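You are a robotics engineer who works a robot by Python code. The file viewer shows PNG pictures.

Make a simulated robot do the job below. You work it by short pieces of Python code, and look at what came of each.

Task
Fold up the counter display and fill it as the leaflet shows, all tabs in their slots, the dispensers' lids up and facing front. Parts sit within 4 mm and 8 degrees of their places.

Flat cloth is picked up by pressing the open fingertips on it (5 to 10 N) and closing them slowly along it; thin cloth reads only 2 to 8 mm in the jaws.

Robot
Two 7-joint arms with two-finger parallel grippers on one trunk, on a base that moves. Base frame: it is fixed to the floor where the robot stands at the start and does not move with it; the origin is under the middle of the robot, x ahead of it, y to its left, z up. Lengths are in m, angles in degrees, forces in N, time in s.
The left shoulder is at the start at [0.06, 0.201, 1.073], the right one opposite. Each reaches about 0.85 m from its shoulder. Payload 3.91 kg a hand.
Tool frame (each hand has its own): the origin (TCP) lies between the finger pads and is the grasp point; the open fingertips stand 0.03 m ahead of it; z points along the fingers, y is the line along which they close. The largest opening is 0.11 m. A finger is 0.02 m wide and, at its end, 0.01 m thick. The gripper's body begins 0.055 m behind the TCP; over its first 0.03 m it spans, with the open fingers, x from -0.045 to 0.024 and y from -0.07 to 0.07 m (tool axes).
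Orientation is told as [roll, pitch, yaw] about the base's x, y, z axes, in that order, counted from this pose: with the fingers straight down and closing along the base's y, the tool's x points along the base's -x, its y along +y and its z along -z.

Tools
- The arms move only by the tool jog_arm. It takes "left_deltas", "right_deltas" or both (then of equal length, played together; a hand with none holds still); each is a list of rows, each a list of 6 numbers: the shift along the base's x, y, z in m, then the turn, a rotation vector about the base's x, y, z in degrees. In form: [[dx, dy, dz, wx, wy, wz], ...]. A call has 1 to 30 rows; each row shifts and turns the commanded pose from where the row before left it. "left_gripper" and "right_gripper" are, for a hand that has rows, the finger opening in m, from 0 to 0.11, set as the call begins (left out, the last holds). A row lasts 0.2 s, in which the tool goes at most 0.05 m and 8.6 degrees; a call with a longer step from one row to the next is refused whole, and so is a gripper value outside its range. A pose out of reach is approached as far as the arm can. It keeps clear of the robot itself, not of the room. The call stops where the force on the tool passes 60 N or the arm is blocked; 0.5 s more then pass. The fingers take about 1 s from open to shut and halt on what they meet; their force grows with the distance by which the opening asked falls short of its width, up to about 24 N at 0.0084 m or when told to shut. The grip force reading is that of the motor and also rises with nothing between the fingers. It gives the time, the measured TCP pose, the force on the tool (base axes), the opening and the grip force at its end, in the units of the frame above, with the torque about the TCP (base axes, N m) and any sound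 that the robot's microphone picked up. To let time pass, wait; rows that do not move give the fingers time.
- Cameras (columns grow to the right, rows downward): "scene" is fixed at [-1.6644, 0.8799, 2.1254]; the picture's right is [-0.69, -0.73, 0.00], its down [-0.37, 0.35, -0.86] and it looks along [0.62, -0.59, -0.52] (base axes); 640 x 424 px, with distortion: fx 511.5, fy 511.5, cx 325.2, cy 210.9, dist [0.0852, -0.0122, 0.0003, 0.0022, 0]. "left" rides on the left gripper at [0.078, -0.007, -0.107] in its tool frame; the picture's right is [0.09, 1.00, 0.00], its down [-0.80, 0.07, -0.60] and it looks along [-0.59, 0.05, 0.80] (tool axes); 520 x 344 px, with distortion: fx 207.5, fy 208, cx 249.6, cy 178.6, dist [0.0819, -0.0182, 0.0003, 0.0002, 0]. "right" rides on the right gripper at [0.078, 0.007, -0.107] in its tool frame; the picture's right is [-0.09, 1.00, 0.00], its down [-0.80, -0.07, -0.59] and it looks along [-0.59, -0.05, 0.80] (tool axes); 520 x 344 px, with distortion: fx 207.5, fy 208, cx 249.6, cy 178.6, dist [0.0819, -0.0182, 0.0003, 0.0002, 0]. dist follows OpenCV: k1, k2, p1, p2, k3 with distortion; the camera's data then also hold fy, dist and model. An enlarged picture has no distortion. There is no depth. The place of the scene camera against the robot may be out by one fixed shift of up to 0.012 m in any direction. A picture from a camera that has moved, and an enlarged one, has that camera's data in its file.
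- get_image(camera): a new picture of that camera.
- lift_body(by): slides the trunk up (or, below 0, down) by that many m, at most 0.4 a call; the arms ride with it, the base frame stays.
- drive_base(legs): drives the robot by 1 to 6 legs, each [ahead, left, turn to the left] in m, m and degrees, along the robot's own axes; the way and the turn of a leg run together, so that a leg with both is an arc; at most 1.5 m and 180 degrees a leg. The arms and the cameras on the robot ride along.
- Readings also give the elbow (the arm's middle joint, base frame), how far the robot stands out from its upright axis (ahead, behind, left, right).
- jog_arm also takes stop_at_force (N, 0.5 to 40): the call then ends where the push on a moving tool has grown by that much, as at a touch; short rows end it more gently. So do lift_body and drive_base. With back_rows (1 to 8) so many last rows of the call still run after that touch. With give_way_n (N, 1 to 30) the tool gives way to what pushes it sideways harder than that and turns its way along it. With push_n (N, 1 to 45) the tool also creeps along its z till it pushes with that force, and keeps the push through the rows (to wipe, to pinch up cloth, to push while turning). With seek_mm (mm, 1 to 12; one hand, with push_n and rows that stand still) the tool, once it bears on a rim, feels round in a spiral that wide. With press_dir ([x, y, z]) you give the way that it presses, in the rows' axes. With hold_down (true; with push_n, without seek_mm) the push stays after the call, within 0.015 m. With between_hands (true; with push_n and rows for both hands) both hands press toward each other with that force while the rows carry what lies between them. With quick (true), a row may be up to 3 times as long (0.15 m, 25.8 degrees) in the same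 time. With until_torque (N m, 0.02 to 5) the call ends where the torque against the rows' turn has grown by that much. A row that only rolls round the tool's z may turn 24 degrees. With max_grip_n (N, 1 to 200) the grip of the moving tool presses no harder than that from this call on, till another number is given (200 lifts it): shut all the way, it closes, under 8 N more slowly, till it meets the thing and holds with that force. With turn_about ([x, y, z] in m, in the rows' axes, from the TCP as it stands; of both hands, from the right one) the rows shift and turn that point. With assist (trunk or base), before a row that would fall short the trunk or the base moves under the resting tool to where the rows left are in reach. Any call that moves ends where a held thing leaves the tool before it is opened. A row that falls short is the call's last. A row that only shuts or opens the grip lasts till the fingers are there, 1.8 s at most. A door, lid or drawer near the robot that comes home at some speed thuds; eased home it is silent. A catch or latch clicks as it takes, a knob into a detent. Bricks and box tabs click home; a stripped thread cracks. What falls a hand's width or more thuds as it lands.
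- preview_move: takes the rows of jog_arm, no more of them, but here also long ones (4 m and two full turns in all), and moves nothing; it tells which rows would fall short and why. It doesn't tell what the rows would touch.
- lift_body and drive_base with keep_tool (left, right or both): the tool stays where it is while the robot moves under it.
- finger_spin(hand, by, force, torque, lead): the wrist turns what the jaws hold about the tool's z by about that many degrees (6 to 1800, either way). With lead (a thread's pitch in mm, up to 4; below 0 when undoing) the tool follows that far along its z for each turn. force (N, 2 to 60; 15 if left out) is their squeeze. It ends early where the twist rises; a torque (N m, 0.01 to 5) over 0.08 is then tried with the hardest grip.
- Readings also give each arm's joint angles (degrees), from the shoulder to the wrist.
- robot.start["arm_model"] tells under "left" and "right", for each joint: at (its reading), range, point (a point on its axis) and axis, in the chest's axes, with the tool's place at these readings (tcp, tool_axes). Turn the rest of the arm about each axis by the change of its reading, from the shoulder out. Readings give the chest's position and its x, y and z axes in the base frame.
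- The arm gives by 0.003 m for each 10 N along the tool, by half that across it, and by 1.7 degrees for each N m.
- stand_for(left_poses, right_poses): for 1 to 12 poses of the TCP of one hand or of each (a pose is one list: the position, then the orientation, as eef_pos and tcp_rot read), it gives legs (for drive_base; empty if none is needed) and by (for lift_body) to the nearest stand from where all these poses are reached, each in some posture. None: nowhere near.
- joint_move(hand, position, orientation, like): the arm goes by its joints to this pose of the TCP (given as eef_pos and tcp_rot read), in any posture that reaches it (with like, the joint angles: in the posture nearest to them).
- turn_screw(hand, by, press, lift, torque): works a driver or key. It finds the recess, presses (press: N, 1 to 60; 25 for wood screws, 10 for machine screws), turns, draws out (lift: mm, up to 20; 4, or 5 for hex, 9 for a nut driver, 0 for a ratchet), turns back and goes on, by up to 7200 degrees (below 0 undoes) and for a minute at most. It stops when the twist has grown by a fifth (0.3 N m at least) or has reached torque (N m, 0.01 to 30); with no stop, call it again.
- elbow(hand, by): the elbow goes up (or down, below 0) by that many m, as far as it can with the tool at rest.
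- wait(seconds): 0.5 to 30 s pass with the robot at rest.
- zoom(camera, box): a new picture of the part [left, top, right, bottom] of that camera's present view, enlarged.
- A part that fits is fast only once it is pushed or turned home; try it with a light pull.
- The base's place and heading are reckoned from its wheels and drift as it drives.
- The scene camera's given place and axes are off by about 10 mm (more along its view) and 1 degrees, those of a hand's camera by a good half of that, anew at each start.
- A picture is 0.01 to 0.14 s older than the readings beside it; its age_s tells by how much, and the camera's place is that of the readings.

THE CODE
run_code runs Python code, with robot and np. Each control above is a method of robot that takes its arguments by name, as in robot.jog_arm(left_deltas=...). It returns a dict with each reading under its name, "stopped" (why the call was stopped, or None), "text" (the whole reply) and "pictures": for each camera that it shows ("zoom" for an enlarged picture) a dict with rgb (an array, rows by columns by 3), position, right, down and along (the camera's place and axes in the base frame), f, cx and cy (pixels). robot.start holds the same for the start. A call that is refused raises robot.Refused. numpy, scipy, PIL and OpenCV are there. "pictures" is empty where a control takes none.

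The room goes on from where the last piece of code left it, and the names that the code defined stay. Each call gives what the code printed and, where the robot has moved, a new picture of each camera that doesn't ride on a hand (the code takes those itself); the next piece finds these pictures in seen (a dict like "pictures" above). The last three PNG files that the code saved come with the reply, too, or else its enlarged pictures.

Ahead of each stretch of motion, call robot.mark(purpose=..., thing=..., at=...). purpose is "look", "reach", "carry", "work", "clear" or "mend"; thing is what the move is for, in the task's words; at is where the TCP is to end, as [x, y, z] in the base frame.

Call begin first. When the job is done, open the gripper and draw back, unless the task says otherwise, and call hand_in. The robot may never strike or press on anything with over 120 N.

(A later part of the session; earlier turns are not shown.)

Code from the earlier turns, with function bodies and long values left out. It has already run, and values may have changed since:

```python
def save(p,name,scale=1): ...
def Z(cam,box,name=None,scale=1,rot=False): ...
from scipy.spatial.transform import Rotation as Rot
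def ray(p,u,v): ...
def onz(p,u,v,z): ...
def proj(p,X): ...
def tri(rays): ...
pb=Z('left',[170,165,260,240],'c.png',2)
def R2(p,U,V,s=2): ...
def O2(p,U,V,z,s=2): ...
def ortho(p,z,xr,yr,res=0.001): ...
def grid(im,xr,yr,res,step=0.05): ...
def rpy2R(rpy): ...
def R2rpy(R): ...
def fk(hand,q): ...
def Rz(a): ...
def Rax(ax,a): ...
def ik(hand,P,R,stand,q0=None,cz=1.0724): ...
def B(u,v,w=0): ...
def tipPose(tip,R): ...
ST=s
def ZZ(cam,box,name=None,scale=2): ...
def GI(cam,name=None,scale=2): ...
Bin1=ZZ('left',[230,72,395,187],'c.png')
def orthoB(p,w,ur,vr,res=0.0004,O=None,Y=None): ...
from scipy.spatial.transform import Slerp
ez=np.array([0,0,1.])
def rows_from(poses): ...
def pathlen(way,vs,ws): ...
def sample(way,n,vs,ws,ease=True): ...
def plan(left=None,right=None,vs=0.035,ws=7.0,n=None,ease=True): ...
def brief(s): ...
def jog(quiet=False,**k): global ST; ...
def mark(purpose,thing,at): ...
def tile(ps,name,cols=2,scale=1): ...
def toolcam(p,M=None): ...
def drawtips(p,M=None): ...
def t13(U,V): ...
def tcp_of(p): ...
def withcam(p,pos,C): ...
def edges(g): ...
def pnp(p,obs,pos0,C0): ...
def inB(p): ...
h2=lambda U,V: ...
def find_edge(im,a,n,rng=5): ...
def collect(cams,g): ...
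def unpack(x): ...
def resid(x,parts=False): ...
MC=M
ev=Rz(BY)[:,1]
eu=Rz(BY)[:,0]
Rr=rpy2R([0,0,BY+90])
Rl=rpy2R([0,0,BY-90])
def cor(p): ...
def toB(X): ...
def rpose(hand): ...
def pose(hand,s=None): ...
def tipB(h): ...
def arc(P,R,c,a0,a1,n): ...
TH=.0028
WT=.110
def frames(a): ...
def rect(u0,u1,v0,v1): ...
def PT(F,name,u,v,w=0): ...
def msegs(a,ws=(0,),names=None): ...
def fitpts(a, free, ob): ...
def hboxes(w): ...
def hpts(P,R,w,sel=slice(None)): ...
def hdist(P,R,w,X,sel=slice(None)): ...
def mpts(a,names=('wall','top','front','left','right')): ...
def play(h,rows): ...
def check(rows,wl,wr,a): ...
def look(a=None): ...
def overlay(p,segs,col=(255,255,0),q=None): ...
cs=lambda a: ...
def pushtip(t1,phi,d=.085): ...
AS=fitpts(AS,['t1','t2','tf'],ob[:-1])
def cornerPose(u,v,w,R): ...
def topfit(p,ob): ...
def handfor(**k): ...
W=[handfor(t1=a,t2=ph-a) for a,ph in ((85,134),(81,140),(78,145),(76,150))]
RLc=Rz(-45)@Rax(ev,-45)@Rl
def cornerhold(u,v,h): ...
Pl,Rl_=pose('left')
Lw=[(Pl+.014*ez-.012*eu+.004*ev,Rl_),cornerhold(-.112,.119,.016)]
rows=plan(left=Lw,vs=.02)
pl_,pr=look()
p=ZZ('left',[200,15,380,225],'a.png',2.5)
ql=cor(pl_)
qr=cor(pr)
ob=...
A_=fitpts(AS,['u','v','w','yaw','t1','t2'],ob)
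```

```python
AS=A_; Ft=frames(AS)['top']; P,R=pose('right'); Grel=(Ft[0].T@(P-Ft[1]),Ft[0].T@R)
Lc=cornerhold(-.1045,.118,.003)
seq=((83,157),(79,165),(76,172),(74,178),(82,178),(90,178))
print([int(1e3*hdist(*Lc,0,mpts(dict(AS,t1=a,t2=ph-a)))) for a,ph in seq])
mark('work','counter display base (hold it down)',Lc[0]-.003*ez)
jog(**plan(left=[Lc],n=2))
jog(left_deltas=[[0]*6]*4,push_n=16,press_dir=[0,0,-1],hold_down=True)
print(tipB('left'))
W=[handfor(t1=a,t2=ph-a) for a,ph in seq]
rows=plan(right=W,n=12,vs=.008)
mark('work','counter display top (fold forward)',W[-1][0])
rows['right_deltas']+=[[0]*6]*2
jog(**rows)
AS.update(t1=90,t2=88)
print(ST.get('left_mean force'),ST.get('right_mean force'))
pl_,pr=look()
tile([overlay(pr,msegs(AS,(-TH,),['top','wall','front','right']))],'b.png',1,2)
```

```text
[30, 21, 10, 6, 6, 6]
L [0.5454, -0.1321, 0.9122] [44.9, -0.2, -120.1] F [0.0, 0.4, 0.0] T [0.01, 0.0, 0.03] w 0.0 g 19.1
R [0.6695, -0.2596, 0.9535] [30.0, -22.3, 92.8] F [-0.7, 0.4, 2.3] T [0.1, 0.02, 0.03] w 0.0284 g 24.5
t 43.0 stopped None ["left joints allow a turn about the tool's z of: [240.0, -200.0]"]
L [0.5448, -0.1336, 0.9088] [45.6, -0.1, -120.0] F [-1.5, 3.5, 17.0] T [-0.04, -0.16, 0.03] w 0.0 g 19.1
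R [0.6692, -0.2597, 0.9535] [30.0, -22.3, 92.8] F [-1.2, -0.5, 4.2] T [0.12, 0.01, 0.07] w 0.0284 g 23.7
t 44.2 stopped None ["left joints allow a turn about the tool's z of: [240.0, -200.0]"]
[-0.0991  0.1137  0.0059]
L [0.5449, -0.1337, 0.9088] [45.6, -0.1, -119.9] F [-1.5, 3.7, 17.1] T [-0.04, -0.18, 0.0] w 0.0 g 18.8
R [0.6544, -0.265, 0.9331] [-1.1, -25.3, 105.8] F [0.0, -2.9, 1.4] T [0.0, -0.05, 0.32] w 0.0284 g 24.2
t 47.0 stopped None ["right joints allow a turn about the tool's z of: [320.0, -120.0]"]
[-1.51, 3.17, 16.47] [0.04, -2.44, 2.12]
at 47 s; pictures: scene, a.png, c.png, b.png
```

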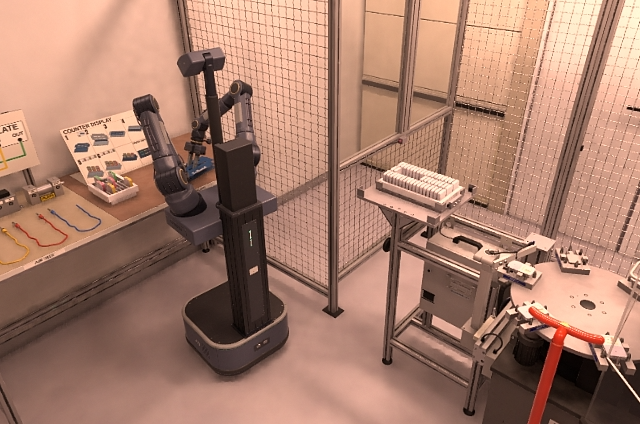

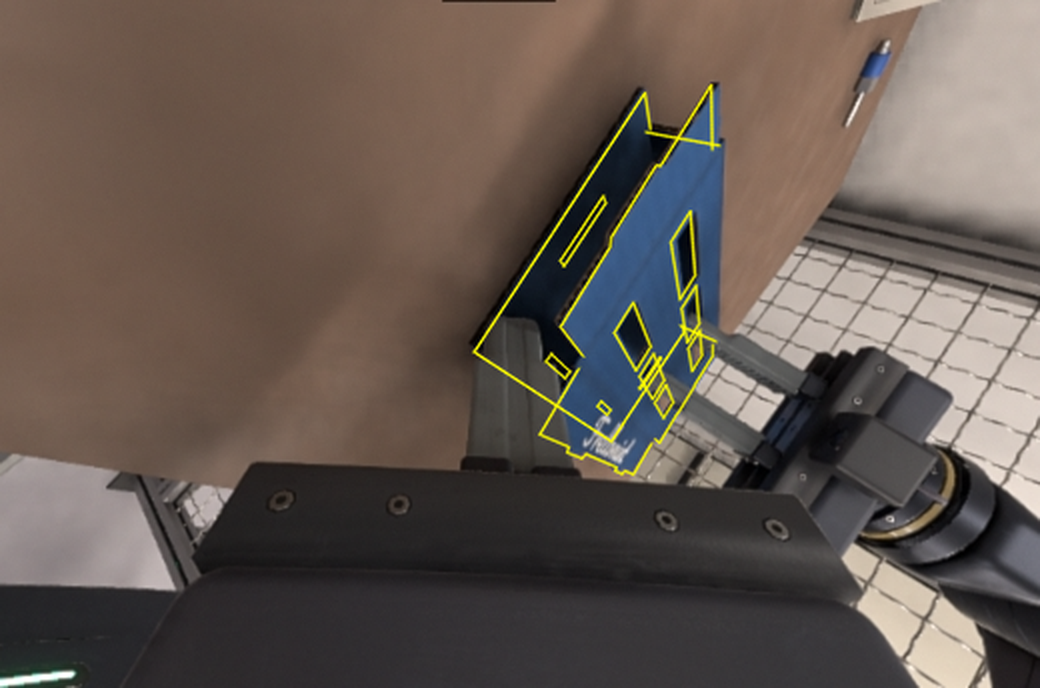

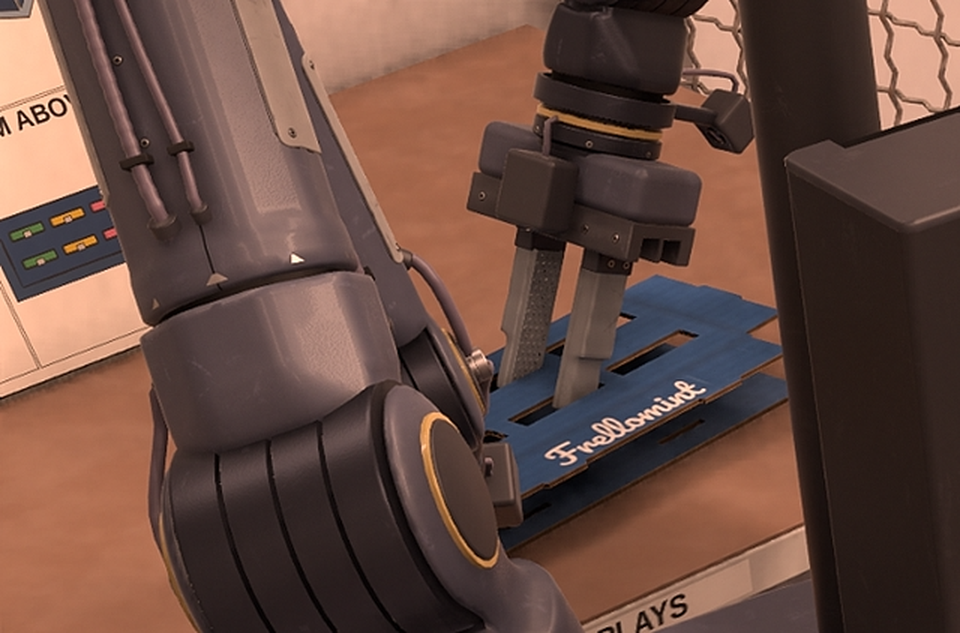

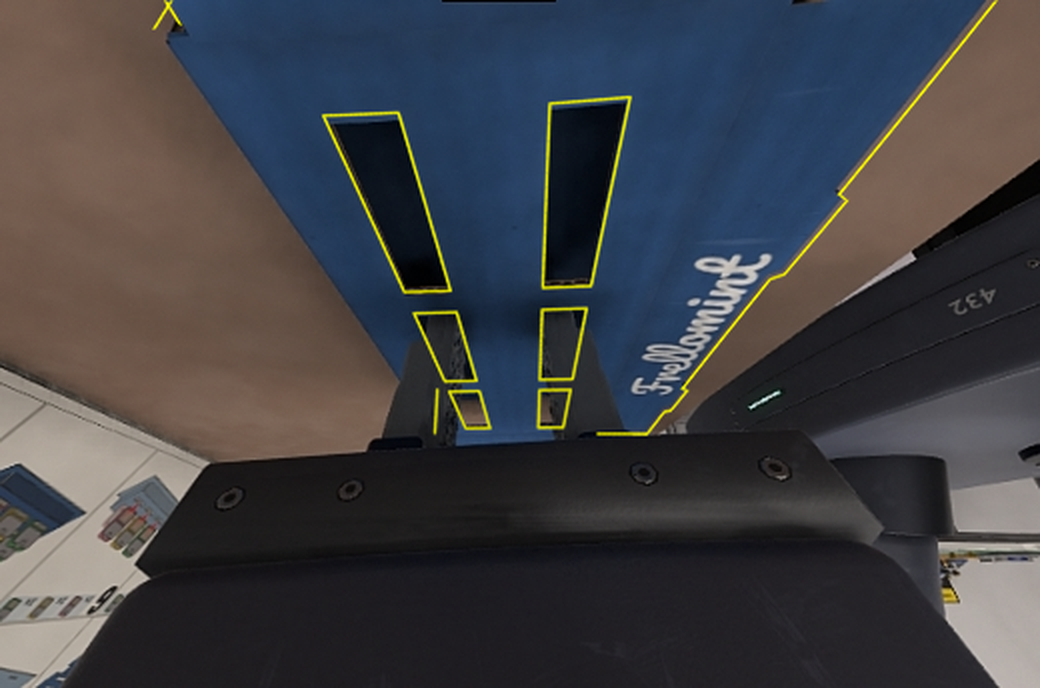

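```python
pb['cam']='left'
qa,qb=cor(pb),cor(Bin1)
seal={'Y1':((296,379),(344,258)),'Y2':((663,372),(674,249)),'P1':((543,538),(513,442)),'P2':((749,535),(694,439))}
for k,(a,b) in seal.items(): 
    X,e=tri([R2(qa,*a),R2(qb,*b)]); print(k,X,toB(X),e[0])
for a,b in (((206,199),(241,117)),((815,184),(783,103)),((833,657),(680,625))):
    X,e=tri([R2(qa,*a),R2(qb,*b)]); print(X,toB(X),e[0])
def DF(u,v,w=0,a=None):
    R_,t_=frames(a or AS)['base']; return R_@np.array([u,v,w])+t_
def flapPose(side,ang,r=.0195,off=0,t=20,hz=None):
    # inner fingertip corner on the flap's outer face
    Rb=Rz(AS['yaw']); R=Rb@(Rax(eu,-t)@Rl if side>0 else Rax(eu,t)@Rr)
    F=frames(AS); c=PT(F,'top',.0812,side*WT,-TH/2); o=side*(Rb@ev)
    d=o*cs(ang)[0]-ez*cs(ang)[1]; n=o*cs(ang)[1]+ez*cs(ang)[0]
    return tipPose(c+r*d+(TH/2+off)*n+.01*R[:,0],R)
Pl,Rl_=pose('left'); Lf=flapPose(1,0,off=.014)
Lw=[(Pl+.012*ez+.012*ev-.012*eu,Rl_),tipPose(DF(-.105,.15,.045),Slerp([0,1],Rot.from_matrix([Rl_,Lf[1]]))(.5).as_matrix()),Lf]
rows=plan(left=Lw,vs=.02)
check(rows,.0,.029,AS);check(rows,.045,.029,AS); print(robot.preview_move(**rows)['text'])
for a in (0,90):
    P,R=flapPose(1,a); print('cam',P+R@MC['left'][0])
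```

```text
Y1 [0.6406 0.0975 0.9675] [0.0365 0.327  0.0857] 0.0004268009791944569
Y2 [0.6302 0.1876 0.9681] [0.0491 0.4168 0.0864] 4.849143756854949e-05
P1 [0.6922 0.1581 0.968 ] [0.1017 0.3727 0.0863] 0.0002461597927909383
P2 [0.6863 0.2122 0.9683] [0.1097 0.4264 0.0866] 4.02972817876856e-05
[0.6149 0.0681 0.931 ] [0.0042 0.305  0.0492] 0.0011966156052349844
[0.5978 0.2219 0.9305] [0.0265 0.4581 0.0487] 0.0001858981126383052
[0.7689 0.2428 0.9422] [0.1973 0.4352 0.0605] 0.002409450896331482
hands [120, 128, 130, 132, 136, 138, 139, 138, 137, 135, 133]
L-card [12, 12, 7, 9, 15, 16, 13, 11, 10, 10, 10]
R-card [0, 0, 0, 0, 0, 0, 0, 0, 0, 0, 0]
L z [4, 13, 22, 31, 38, 40, 40, 40, 41, 42, 42]
R z [20, 20, 20, 20, 20, 20, 20, 20, 20, 20, 20]
hands [105, 115, 122, 129, 135, 138, 139, 138, 137, 134, 133]
L-card [0, 3, 8, 15, 20, 21, 19, 17, 8, 8, 9]
R-card [0, 0, 0, 0, 0, 0, 0, 0, 0, 0, 0]
L z [-12, -3, 8, 18, 26, 31, 33, 35, 38, 40, 42]
R z [20, 20, 20, 20, 20, 20, 20, 20, 20, 20, 20]
left hand would fall short: row 2 (row 2: joint 4 at its end (1 is at the shoulder); short by 0.011 m and 1.0 degrees; another posture of the arm reaches the last pose; with assist the robot looks for a place from which the rows are in reach)
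cam [0.5624 0.0206 1.0143]
cam [0.5672 0.0031 0.9934]
at 47 s; pictures: scene
```

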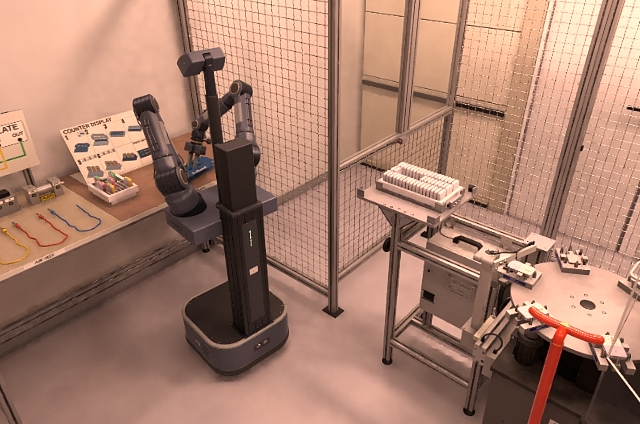

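```python
sl=Slerp([0,1],Rot.from_matrix([Rl_,Lf[1]]))
Lw=[tipPose(DF(-.114,.126,.022),sl(.2).as_matrix()),tipPose(DF(-.105,.148,.048),sl(.5).as_matrix()),Lf]
rows=plan(left=Lw,vs=.02)
check(rows,.0,.029,AS);check(rows,.045,.029,AS); t=robot.preview_move(**rows)['text']; print(t)
if t.startswith('every'):
    mark('reach','counter display left flap',Lf[0])
    rr=rows['left_deltas']
    jog(left_deltas=rr[:3],quiet=True); jog(left_deltas=rr[3:],left_gripper=0.045)
    print(pose('left')[0]-Lf[0])
    pl_,pr=look()
    p=ZZ('left',[130,90,390,240],'b.png',2.5)
```

```text
hands [114, 115, 118, 129, 137, 138, 138, 137, 135, 133]
L-card [9, 8, 5, 12, 18, 16, 13, 12, 11, 10]
R-card [0, 0, 0, 0, 0, 0, 0, 0, 0, 0]
L z [3, 12, 24, 37, 43, 43, 43, 43, 42, 42]
R z [20, 20, 20, 20, 20, 20, 20, 20, 20, 20]
hands [100, 107, 116, 129, 137, 138, 138, 137, 135, 133]
L-card [0, 0, 8, 18, 23, 21, 18, 10, 9, 9]
R-card [0, 0, 0, 0, 0, 0, 0, 0, 0, 0]
L z [-12, -2, 11, 26, 34, 36, 38, 40, 41, 42]
R z [20, 20, 20, 20, 20, 20, 20, 20, 20, 20]
every row is in reach
L [0.6079, -0.0972, 0.9509] [-0.6, -20.3, -74.8] F [0.0, -0.2, -1.0] T [0.02, 0.0, 0.0] w 0.0444 g 0.1
R [0.6532, -0.2634, 0.9328] [-1.0, -25.4, 105.1] F [0.4, -0.8, 0.3] T [-0.1, 0.01, -0.03] w 0.0284 g 23.7
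t 50.3 stopped None ["left joints allow a turn about the tool's z of: [270.0, -110.0]"]
[-0.0002  0.0003 -0.0047]
at 50 s; pictures: scene, a.png, c.png, b.png
```

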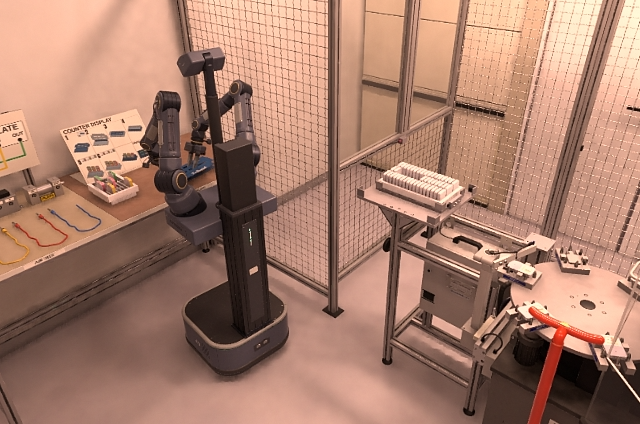

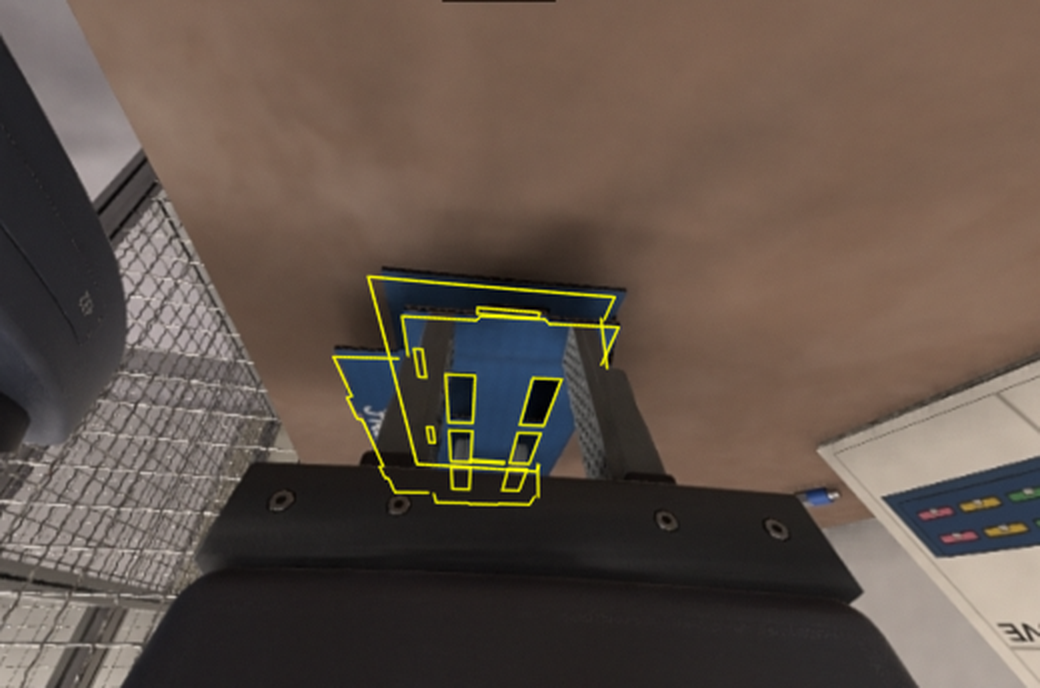

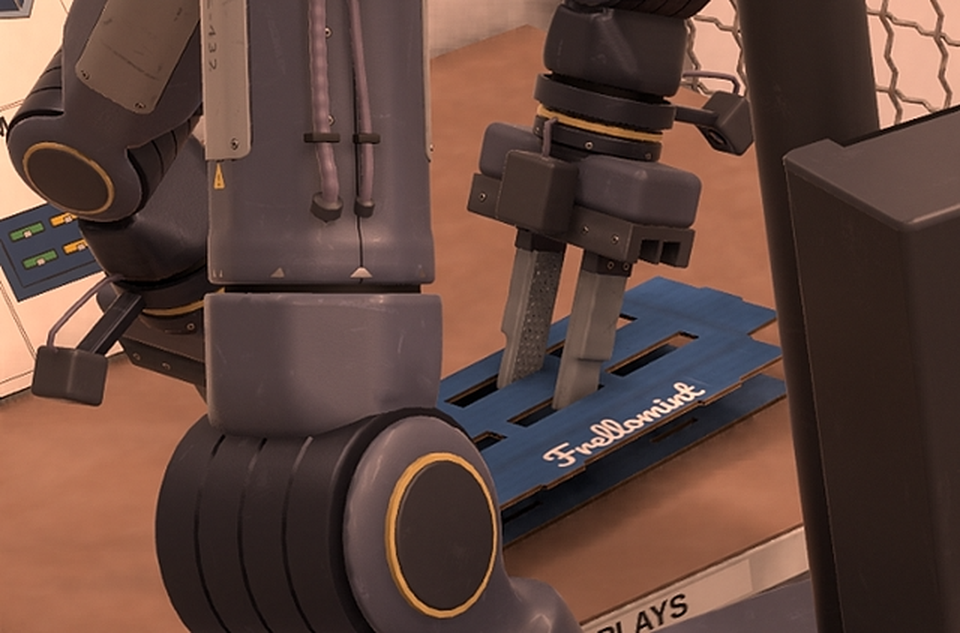

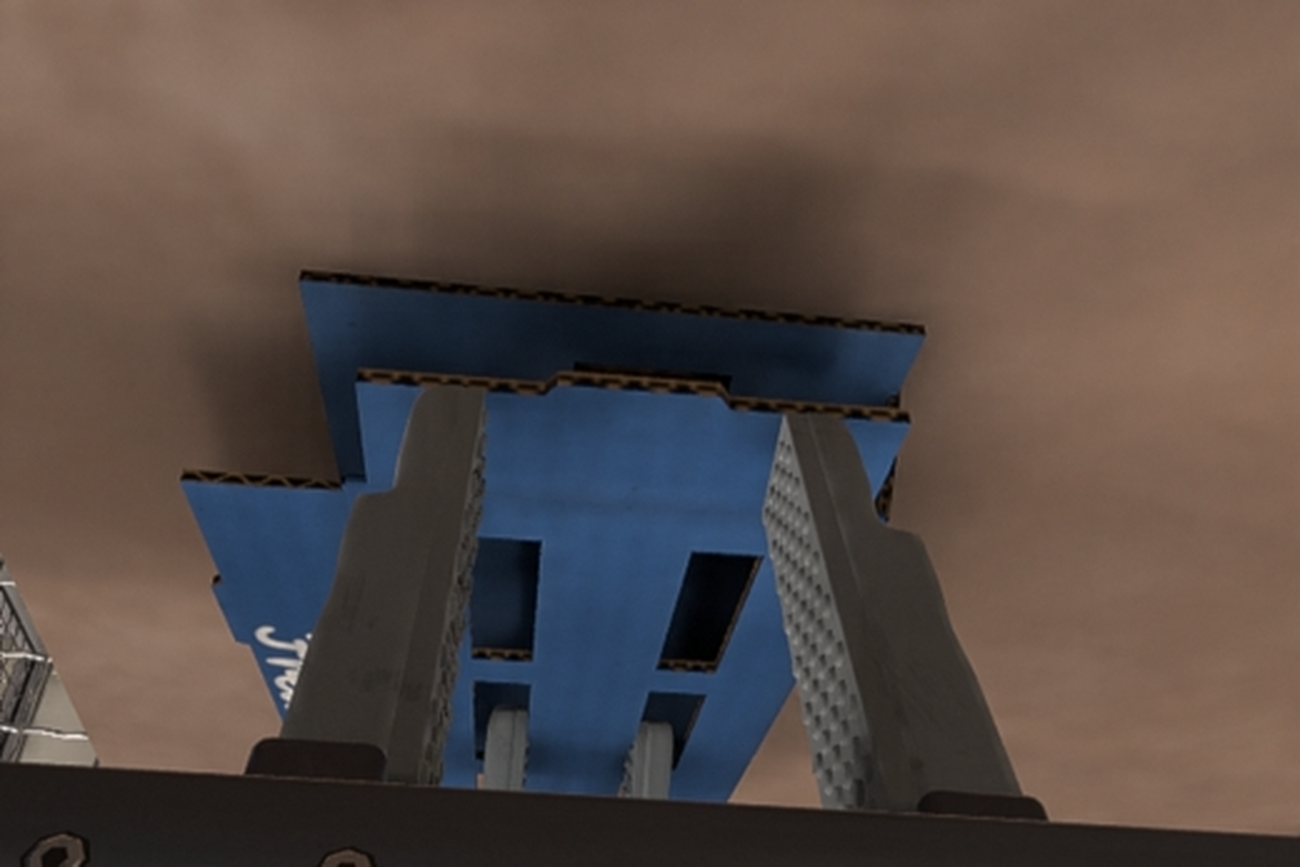

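```python
h25=lambda U,V:((U+.5)/2.5-.5,(V+.5)/2.5-.5)
q=cor(p)
ob=[(q,'base',(-.118,.128,0),h25(300,279)),(q,'base',(0,.128,0),h25(925,334)),(q,'left',(.1268,.1402,-TH),h25(356,381)),(q,'left',(.0365,.1402,-TH),h25(911,422)),(q,'front',(.1617,.108,-TH),h25(181,481)),
(q,'top',(.0518,.096,-TH),h25(763,557)),(q,'top',(.0666,.096,-TH),h25(691,552)),(q,'top',(.0958,.096,-TH),h25(542,542)),(q,'top',(.0958,.04,-TH),h25(531,661)),(q,'top',(.0666,.04,-TH),h25(657,669)),(q,'top',(.0518,.04,-TH),h25(716,672)),
(q,'base',(-.066,.1123,0),h25(574,363)),(q,'base',(-.034,.1123,0),h25(731,376))]
A_=fitpts(AS,['u','v','w','yaw','t1','t2'],ob)
A2_=fitpts(AS,['u','v','w','yaw','t1','t2','pitch','roll','tl','tf'],ob)
tile([overlay(p,msegs(A_,(-TH,),['top','left','front'])+msegs(A_,(0,),['base']))],'b.png',1,2.5)
```

```text
{'u': 0.0129, 'v': 0.0002, 'yaw': 0.3104, 't1': 99.2325, 't2': 79.8539, 'tf': -0.501, 'tl': 0, 'tr': 0, 'w': 0.0001} rms 0.71
{'u': 0.0133, 'v': 0.0006, 'yaw': 0.5438, 't1': 98.7185, 't2': 79.8206, 'tf': 1.1777, 'tl': 1.2181, 'tr': 0, 'w': -0.0003, 'pitch': 0.6316, 'roll': 0.4548} rms 0.6
at 50 s; pictures: b.png
```

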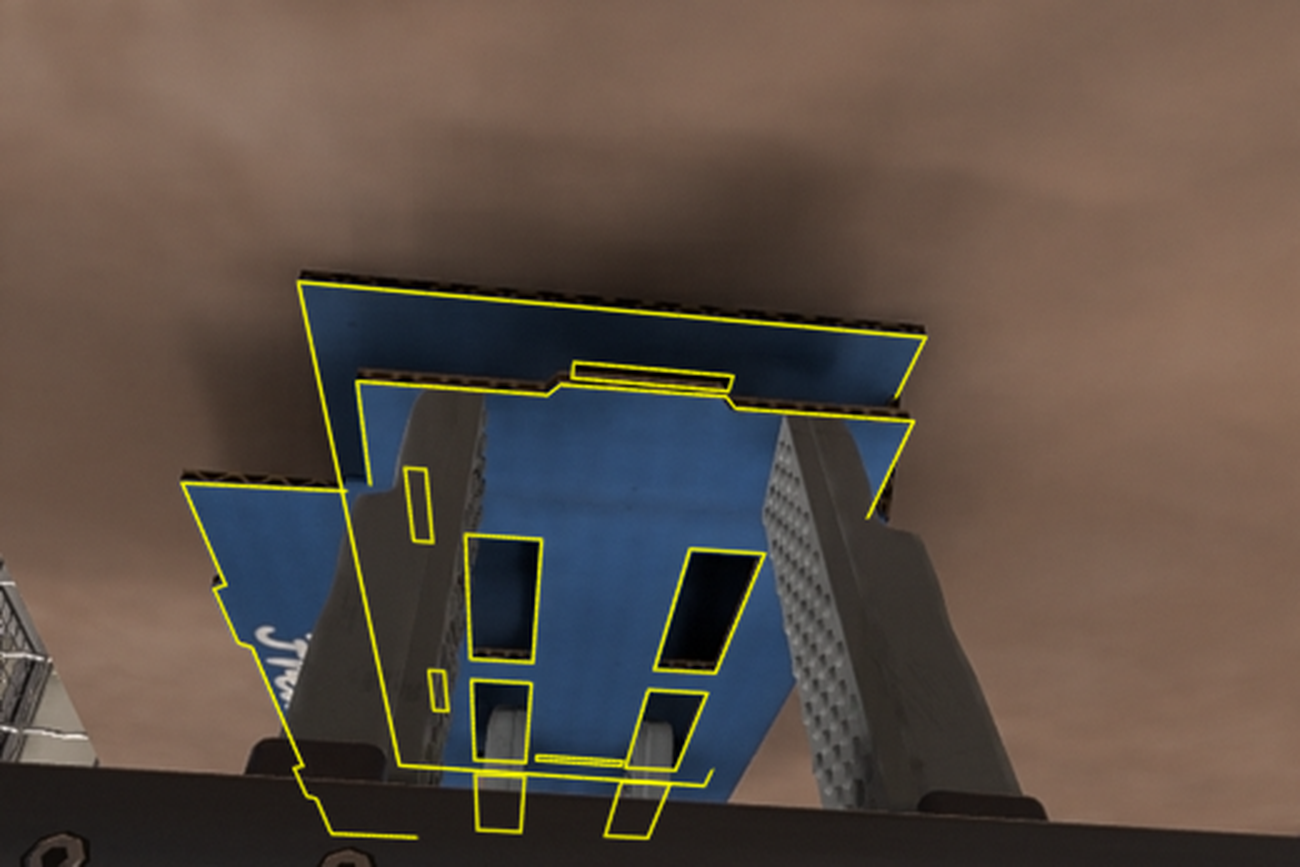

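```python
AS=dict(A_,t1=90,t2=89)
Pr,Rr_=pose('right')
Lw=[flapPose(1,0,off=.002),flapPose(1,20),flapPose(1,40),flapPose(1,55)]
rows=plan(left=Lw,n=9)
dz=-.0009*ez; du=.0018*eu
rows['right_deltas']=[[*dz,0,0,0]]*2+[[*du,0,0,0]]*3+[[0]*6]*4
for k in rows: rows[k]+=[[0]*6]*2
mark('work','counter display left flap (fold down)',Lw[-1][0])
jog(**rows); print(ST.get('left_mean force'),ST.get('right_mean force'))
AS.update(tl=55)
def ov(p,a,names=('top','left','front','right')): return overlay(p,msegs(a,(-TH,),list(names))+msegs(a,(0,),['base']))
p=ZZ('left',[160,110,350,220],'a.png',2.5); tile([ov(p,AS)],'b.png',1,2.5); Z('scene',[140,130,230,190],'c.png',1.5);
```

```text
L [0.6164, -0.1003, 0.9247] [0.3, -20.1, -74.9] F [0.0, 3.5, 5.6] T [-0.02, -0.11, -0.04] w 0.0444 g 0.4
R [0.6582, -0.2633, 0.9324] [-1.7, -25.3, 105.9] F [-1.2, -3.0, 4.2] T [0.14, -0.29, 0.21] w 0.0284 g 23.8
t 52.6 stopped None ["left joints allow a turn about the tool's z of: [270.0, -110.0]", "right joints allow a turn about the tool's z of: [320.0, -120.0]"]
[0.17, 3.18, 5.59] [-2.12, -3.24, 4.37]
at 53 s; pictures: scene, a.png, b.png, c.png
```

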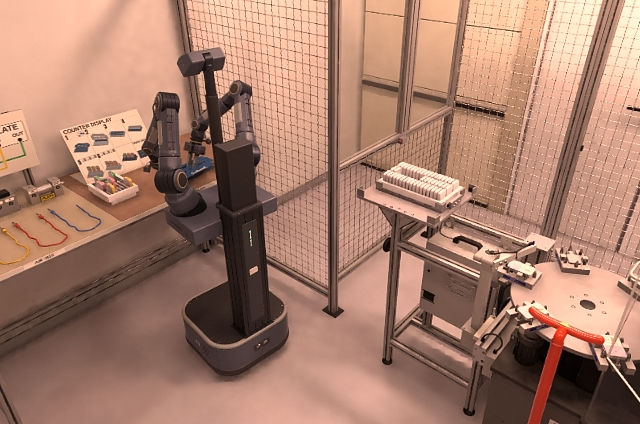

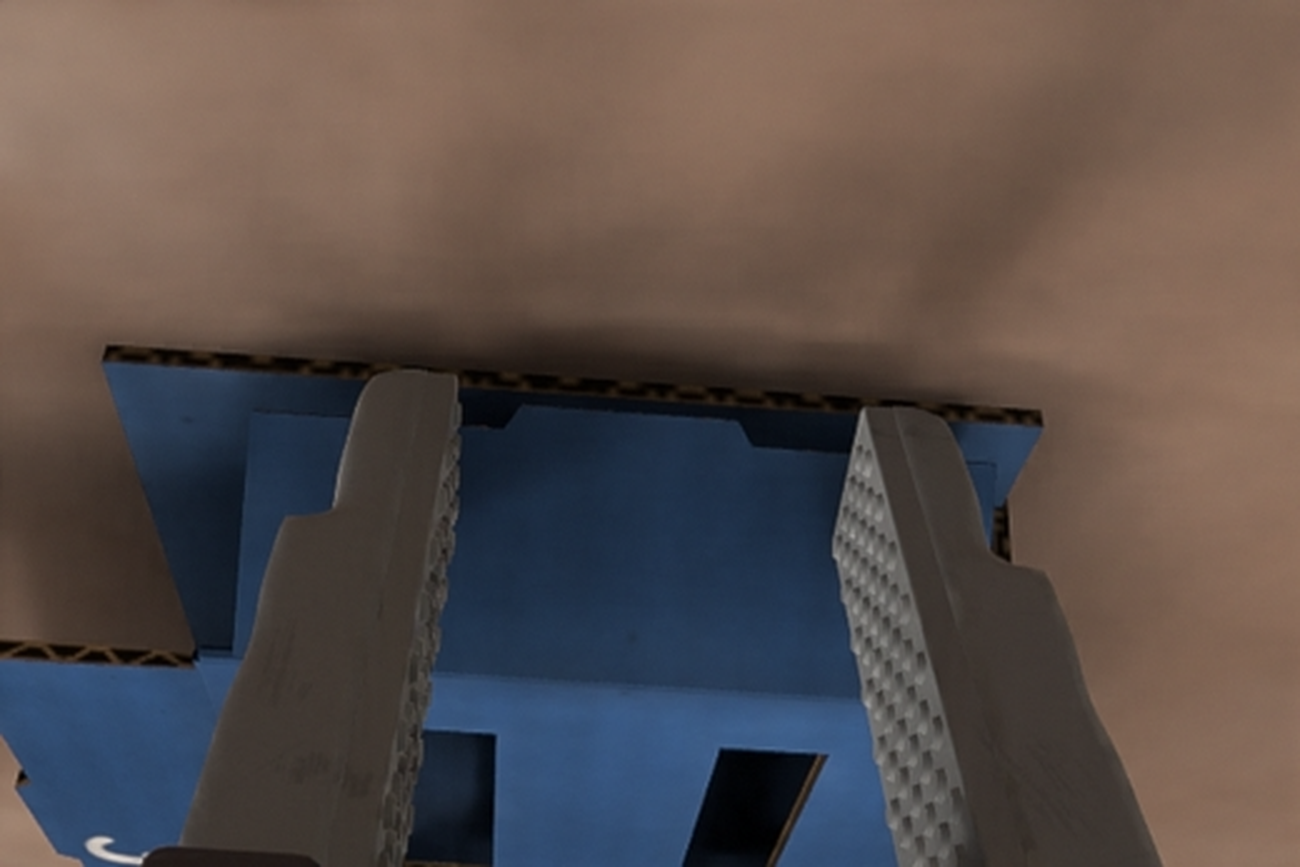

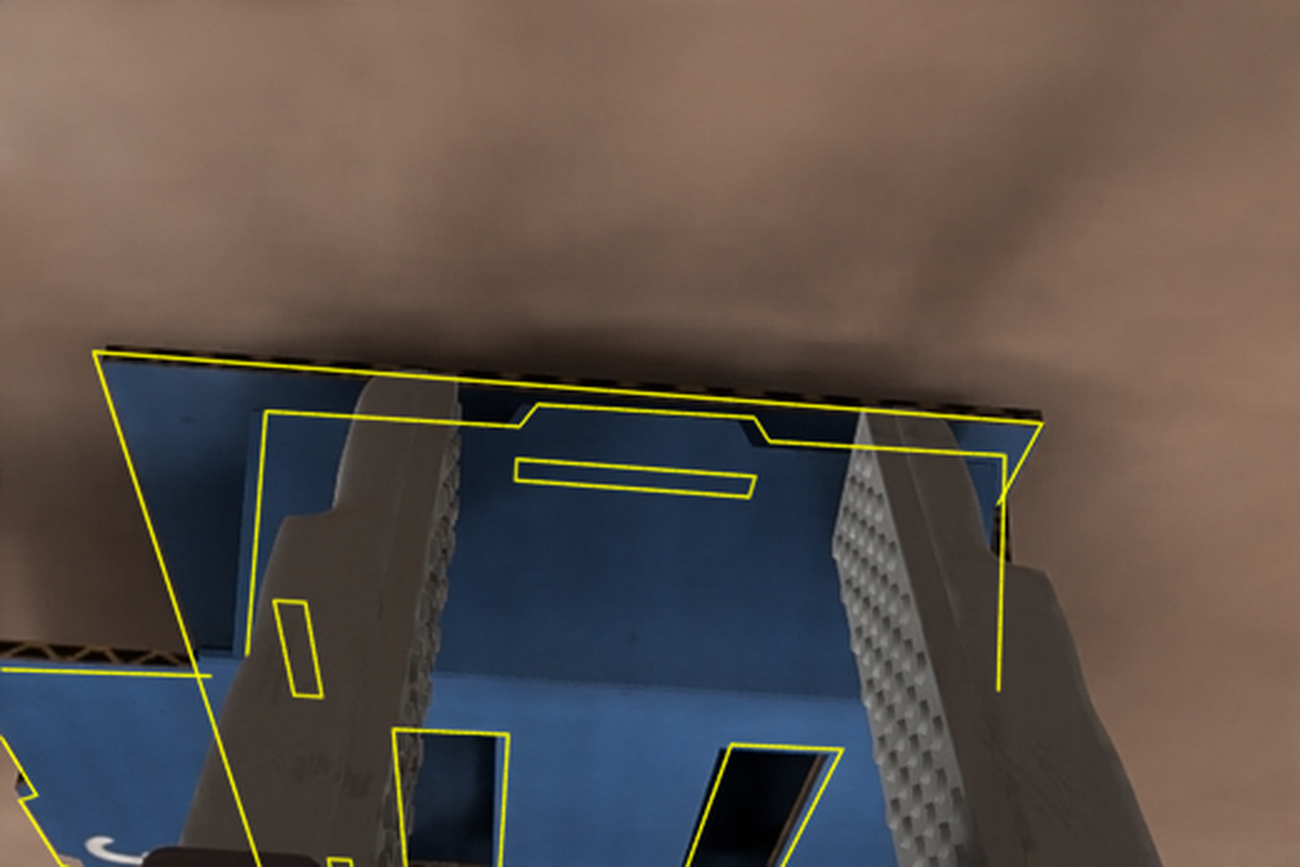

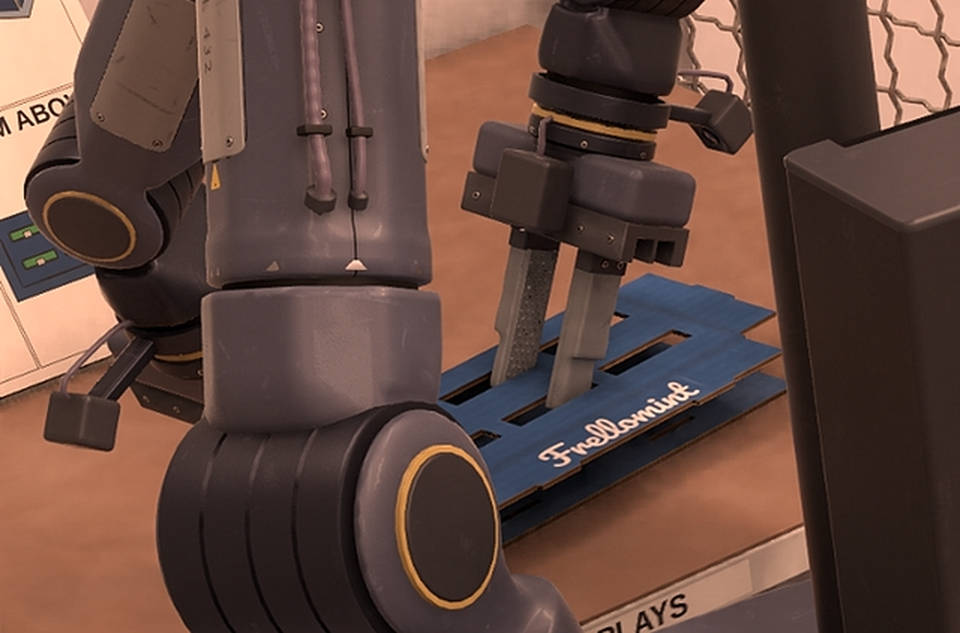

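```python
q=cor(p)
ob=[(q,'base',(-.118,.128,0),h25(103,361)),(q,'base',(0,.128,0),h25(1043,426)),(q,'left',(.1268,.1402,-TH),h25(251,411)),(q,'left',(.0365,.1402,-TH),h25(997,465)),(q,'front',(.1617,.07,-TH),h25(20,785)),
(q,'top',(.0518,.096,-TH),h25(829,754)),(q,'top',(.0666,.096,-TH),h25(720,748)),(q,'top',(.0958,.096,-TH),h25(497,734)),(q,'left',(.0945,.143,-TH),h25(521,405)),(q,'left',(.068,.143,-TH),h25(738,422)),(q,'left',(.066,.1402,-TH),h25(753,446))]
del ob[4]
A_=fitpts(AS,['u','v','w','yaw','t1','t2','tl'],ob)
A2_=fitpts(AS,['u','v','w','yaw','t1','t2','pitch','tl'],ob)
pr=GI('right'); tile([ov(pr,A_)],'b.png',1,2)
```

```text
{'u': 0.0145, 'v': -0.0006, 'yaw': 0.7522, 't1': 94.6196, 't2': 84.9837, 'tf': -0.501, 'tl': 51.1559, 'tr': 0, 'w': 0.0004} rms 0.96
{'u': 0.0188, 'v': 0.0017, 'yaw': 3.1946, 't1': 92.7129, 't2': 86.8566, 'tf': -0.501, 'tl': 50.273, 'tr': 0, 'w': 0.0021, 'pitch': 2.1724} rms 0.55
at 53 s; pictures: b.png
```

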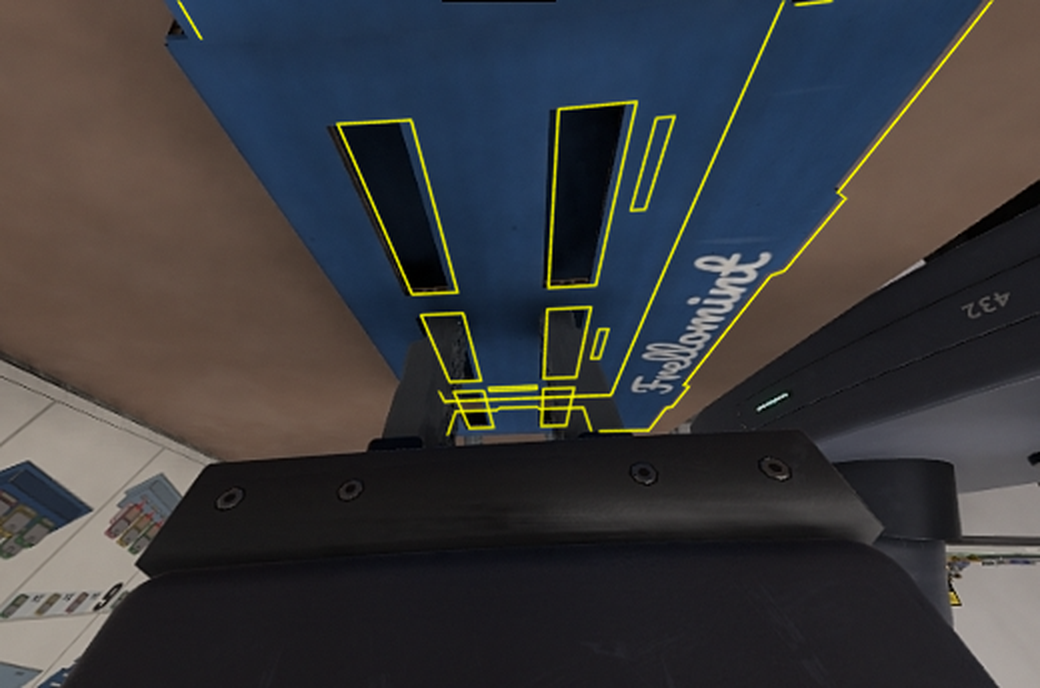

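```python
AS=dict(A_,u=.0142,t1=90,t2=89.5)
W=[flapPose(1,a) for a in (55,57,60,65,70,75,78)]
lr=np.array(rows_from(W)); rr=np.zeros((6,6)); rr[:2,:3]=.00125*eu; lr+=rr
z2=[[0]*6]*2
jog(left_deltas=lr.tolist()+z2,right_deltas=rr.tolist()+z2); print(ST.get('left_mean force'),ST.get('right_mean force'))
AS.update(tl=74)
p=ZZ('left',[160,110,350,220],'a.png',2.5); tile([ov(p,AS)],'b.png',1,2.5); Z('scene',[140,130,230,190],'c.png',1.5);
def inDF(X):
    R_,t_=frames(AS)['base']; return R_.T@(X-t_)
P,R=pose('left'); print(inDF(P+R@[-.01,0,.03]),inDF(P+R@[.01,0,.03]))
```

```text
L [0.6194, -0.1048, 0.9226] [0.2, -19.9, -74.8] F [-1.6, 8.0, 7.5] T [0.07, -0.08, 0.02] w 0.0444 g 0.2
R [0.6607, -0.2624, 0.9327] [-1.5, -25.4, 106.0] F [-1.4, -3.4, 4.8] T [0.09, -0.23, 0.22] w 0.0284 g 23.5
t 54.3 stopped None ["left joints allow a turn about the tool's z of: [270.0, -110.0]", "right joints allow a turn about the tool's z of: [320.0, -120.0]"]
[-1.75, 8.5, 7.65] [-1.19, -3.6, 5.31]
[-0.0471  0.119   0.0146] [-0.0471  0.1378  0.0078]
at 54 s; pictures: scene, a.png, b.png, c.png
```

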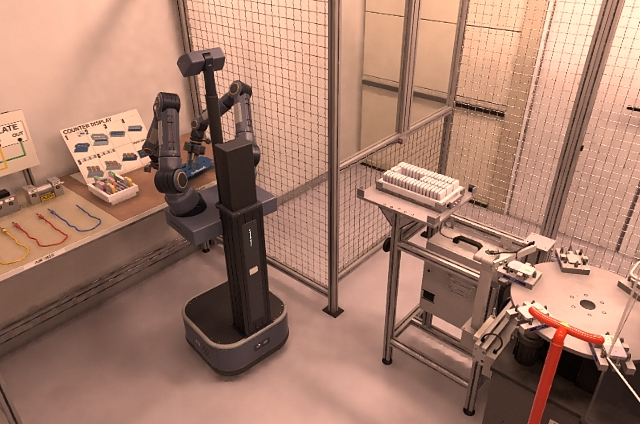

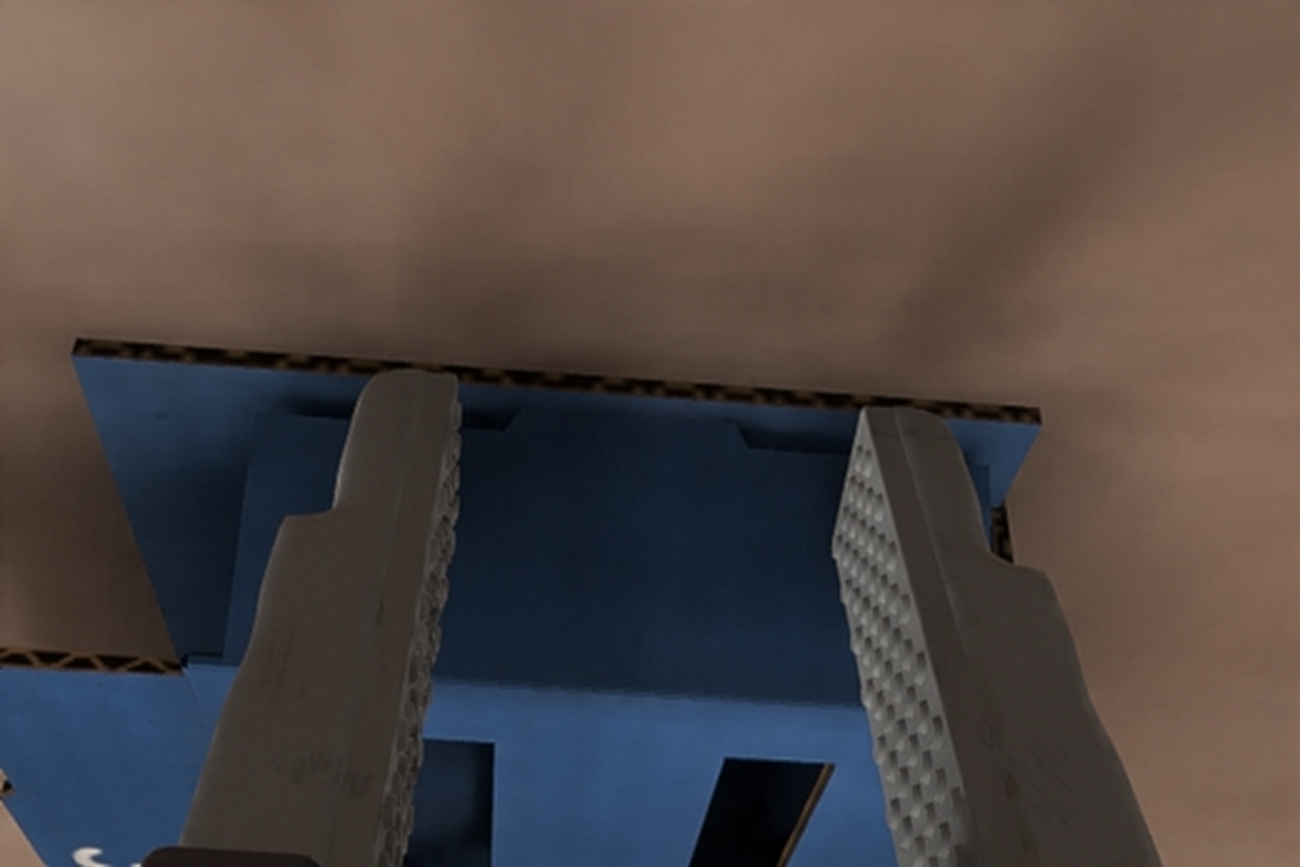

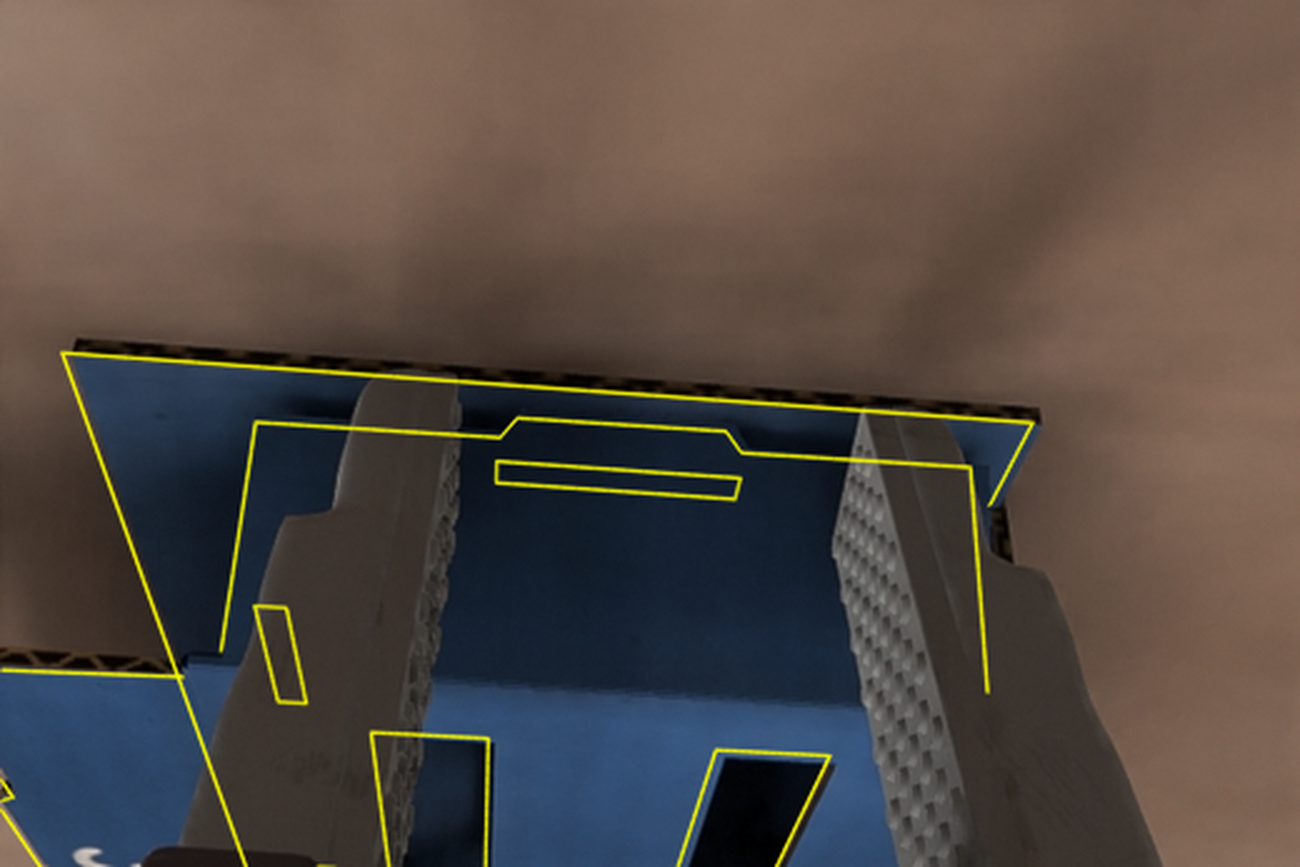

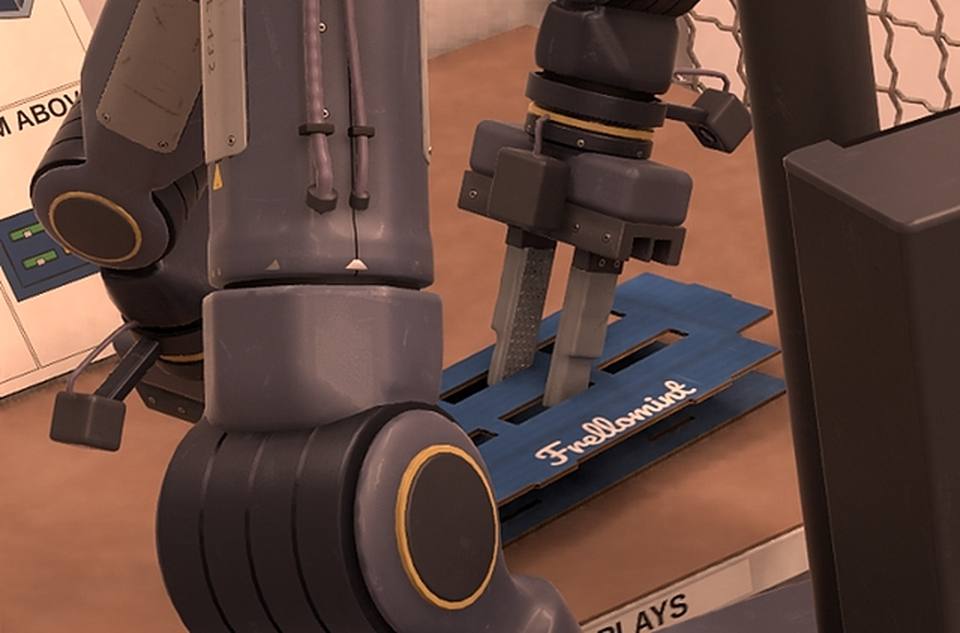

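```python
q=cor(p)
ob=[(q,'base',(-.118,.128,0),h25(71,354)),(q,'base',(0,.128,0),h25(1041,424)),(q,'left',(.1268,.1402,-TH),h25(257,413)),(q,'left',(.0365,.1402,-TH),h25(989,468)),
(q,'top',(.0518,.096,-TH),h25(836,764)),(q,'top',(.0666,.096,-TH),h25(723,758)),(q,'top',(.0958,.096,-TH),h25(495,743)),(q,'left',(.0965,.1402,-TH),h25(504,431)),(q,'left',(.066,.1402,-TH),h25(749,448))]
A_=fitpts(AS,['u','v','w','t1','t2','tl'],ob); F=frames(A_)
print('tab low edge',F['base'][0].T@(PT(F,'left',.081,.143,0)-F['base'][1]))
d=-.001*ev+.0004*ez
jog(left_deltas=[[*d,0,0,0]]*4+z2); print(ST.get('left_mean force'),ST.get('right_mean force'))
AS.update(tl=78,u=.0152)
p=ZZ('left',[160,110,350,220],'a.png',2.5); ZZ('left',[220,145,290,185],'b.png',2); Z('scene',[140,130,230,190],'c.png',1.5);
P,R=pose('left'); print(inDF(P+R@[-.01,0,.03]),inDF(P+R@[.01,0,.03]))
```

```text
{'u': 0.0153, 'v': -0.0001, 'yaw': 0.7522, 't1': 90.6655, 't2': 89.0464, 'tf': -0.501, 'tl': 67.1107, 'tr': 0, 'w': 0.0013} rms 0.96
tab low edge [-0.0503  0.1215 -0.0009]
L [0.6213, -0.1062, 0.9217] [0.2, -19.5, -74.8] F [-3.2, 12.1, 4.8] T [0.16, 0.04, -0.02] w 0.0444 g 0.1
R [0.6626, -0.2636, 0.9318] [-1.4, -25.4, 105.7] F [2.0, -8.3, 4.7] T [0.07, -0.13, 0.2] w 0.0284 g 24.4
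t 55.6 stopped None ["left joints allow a turn about the tool's z of: [270.0, -110.0]"]
[-3.99, 11.63, 5.03] [1.49, -8.78, 5.21]
[-0.0461  0.1164  0.0147] [-0.0461  0.1352  0.008 ]
at 56 s; pictures: scene, a.png, b.png, c.png
```

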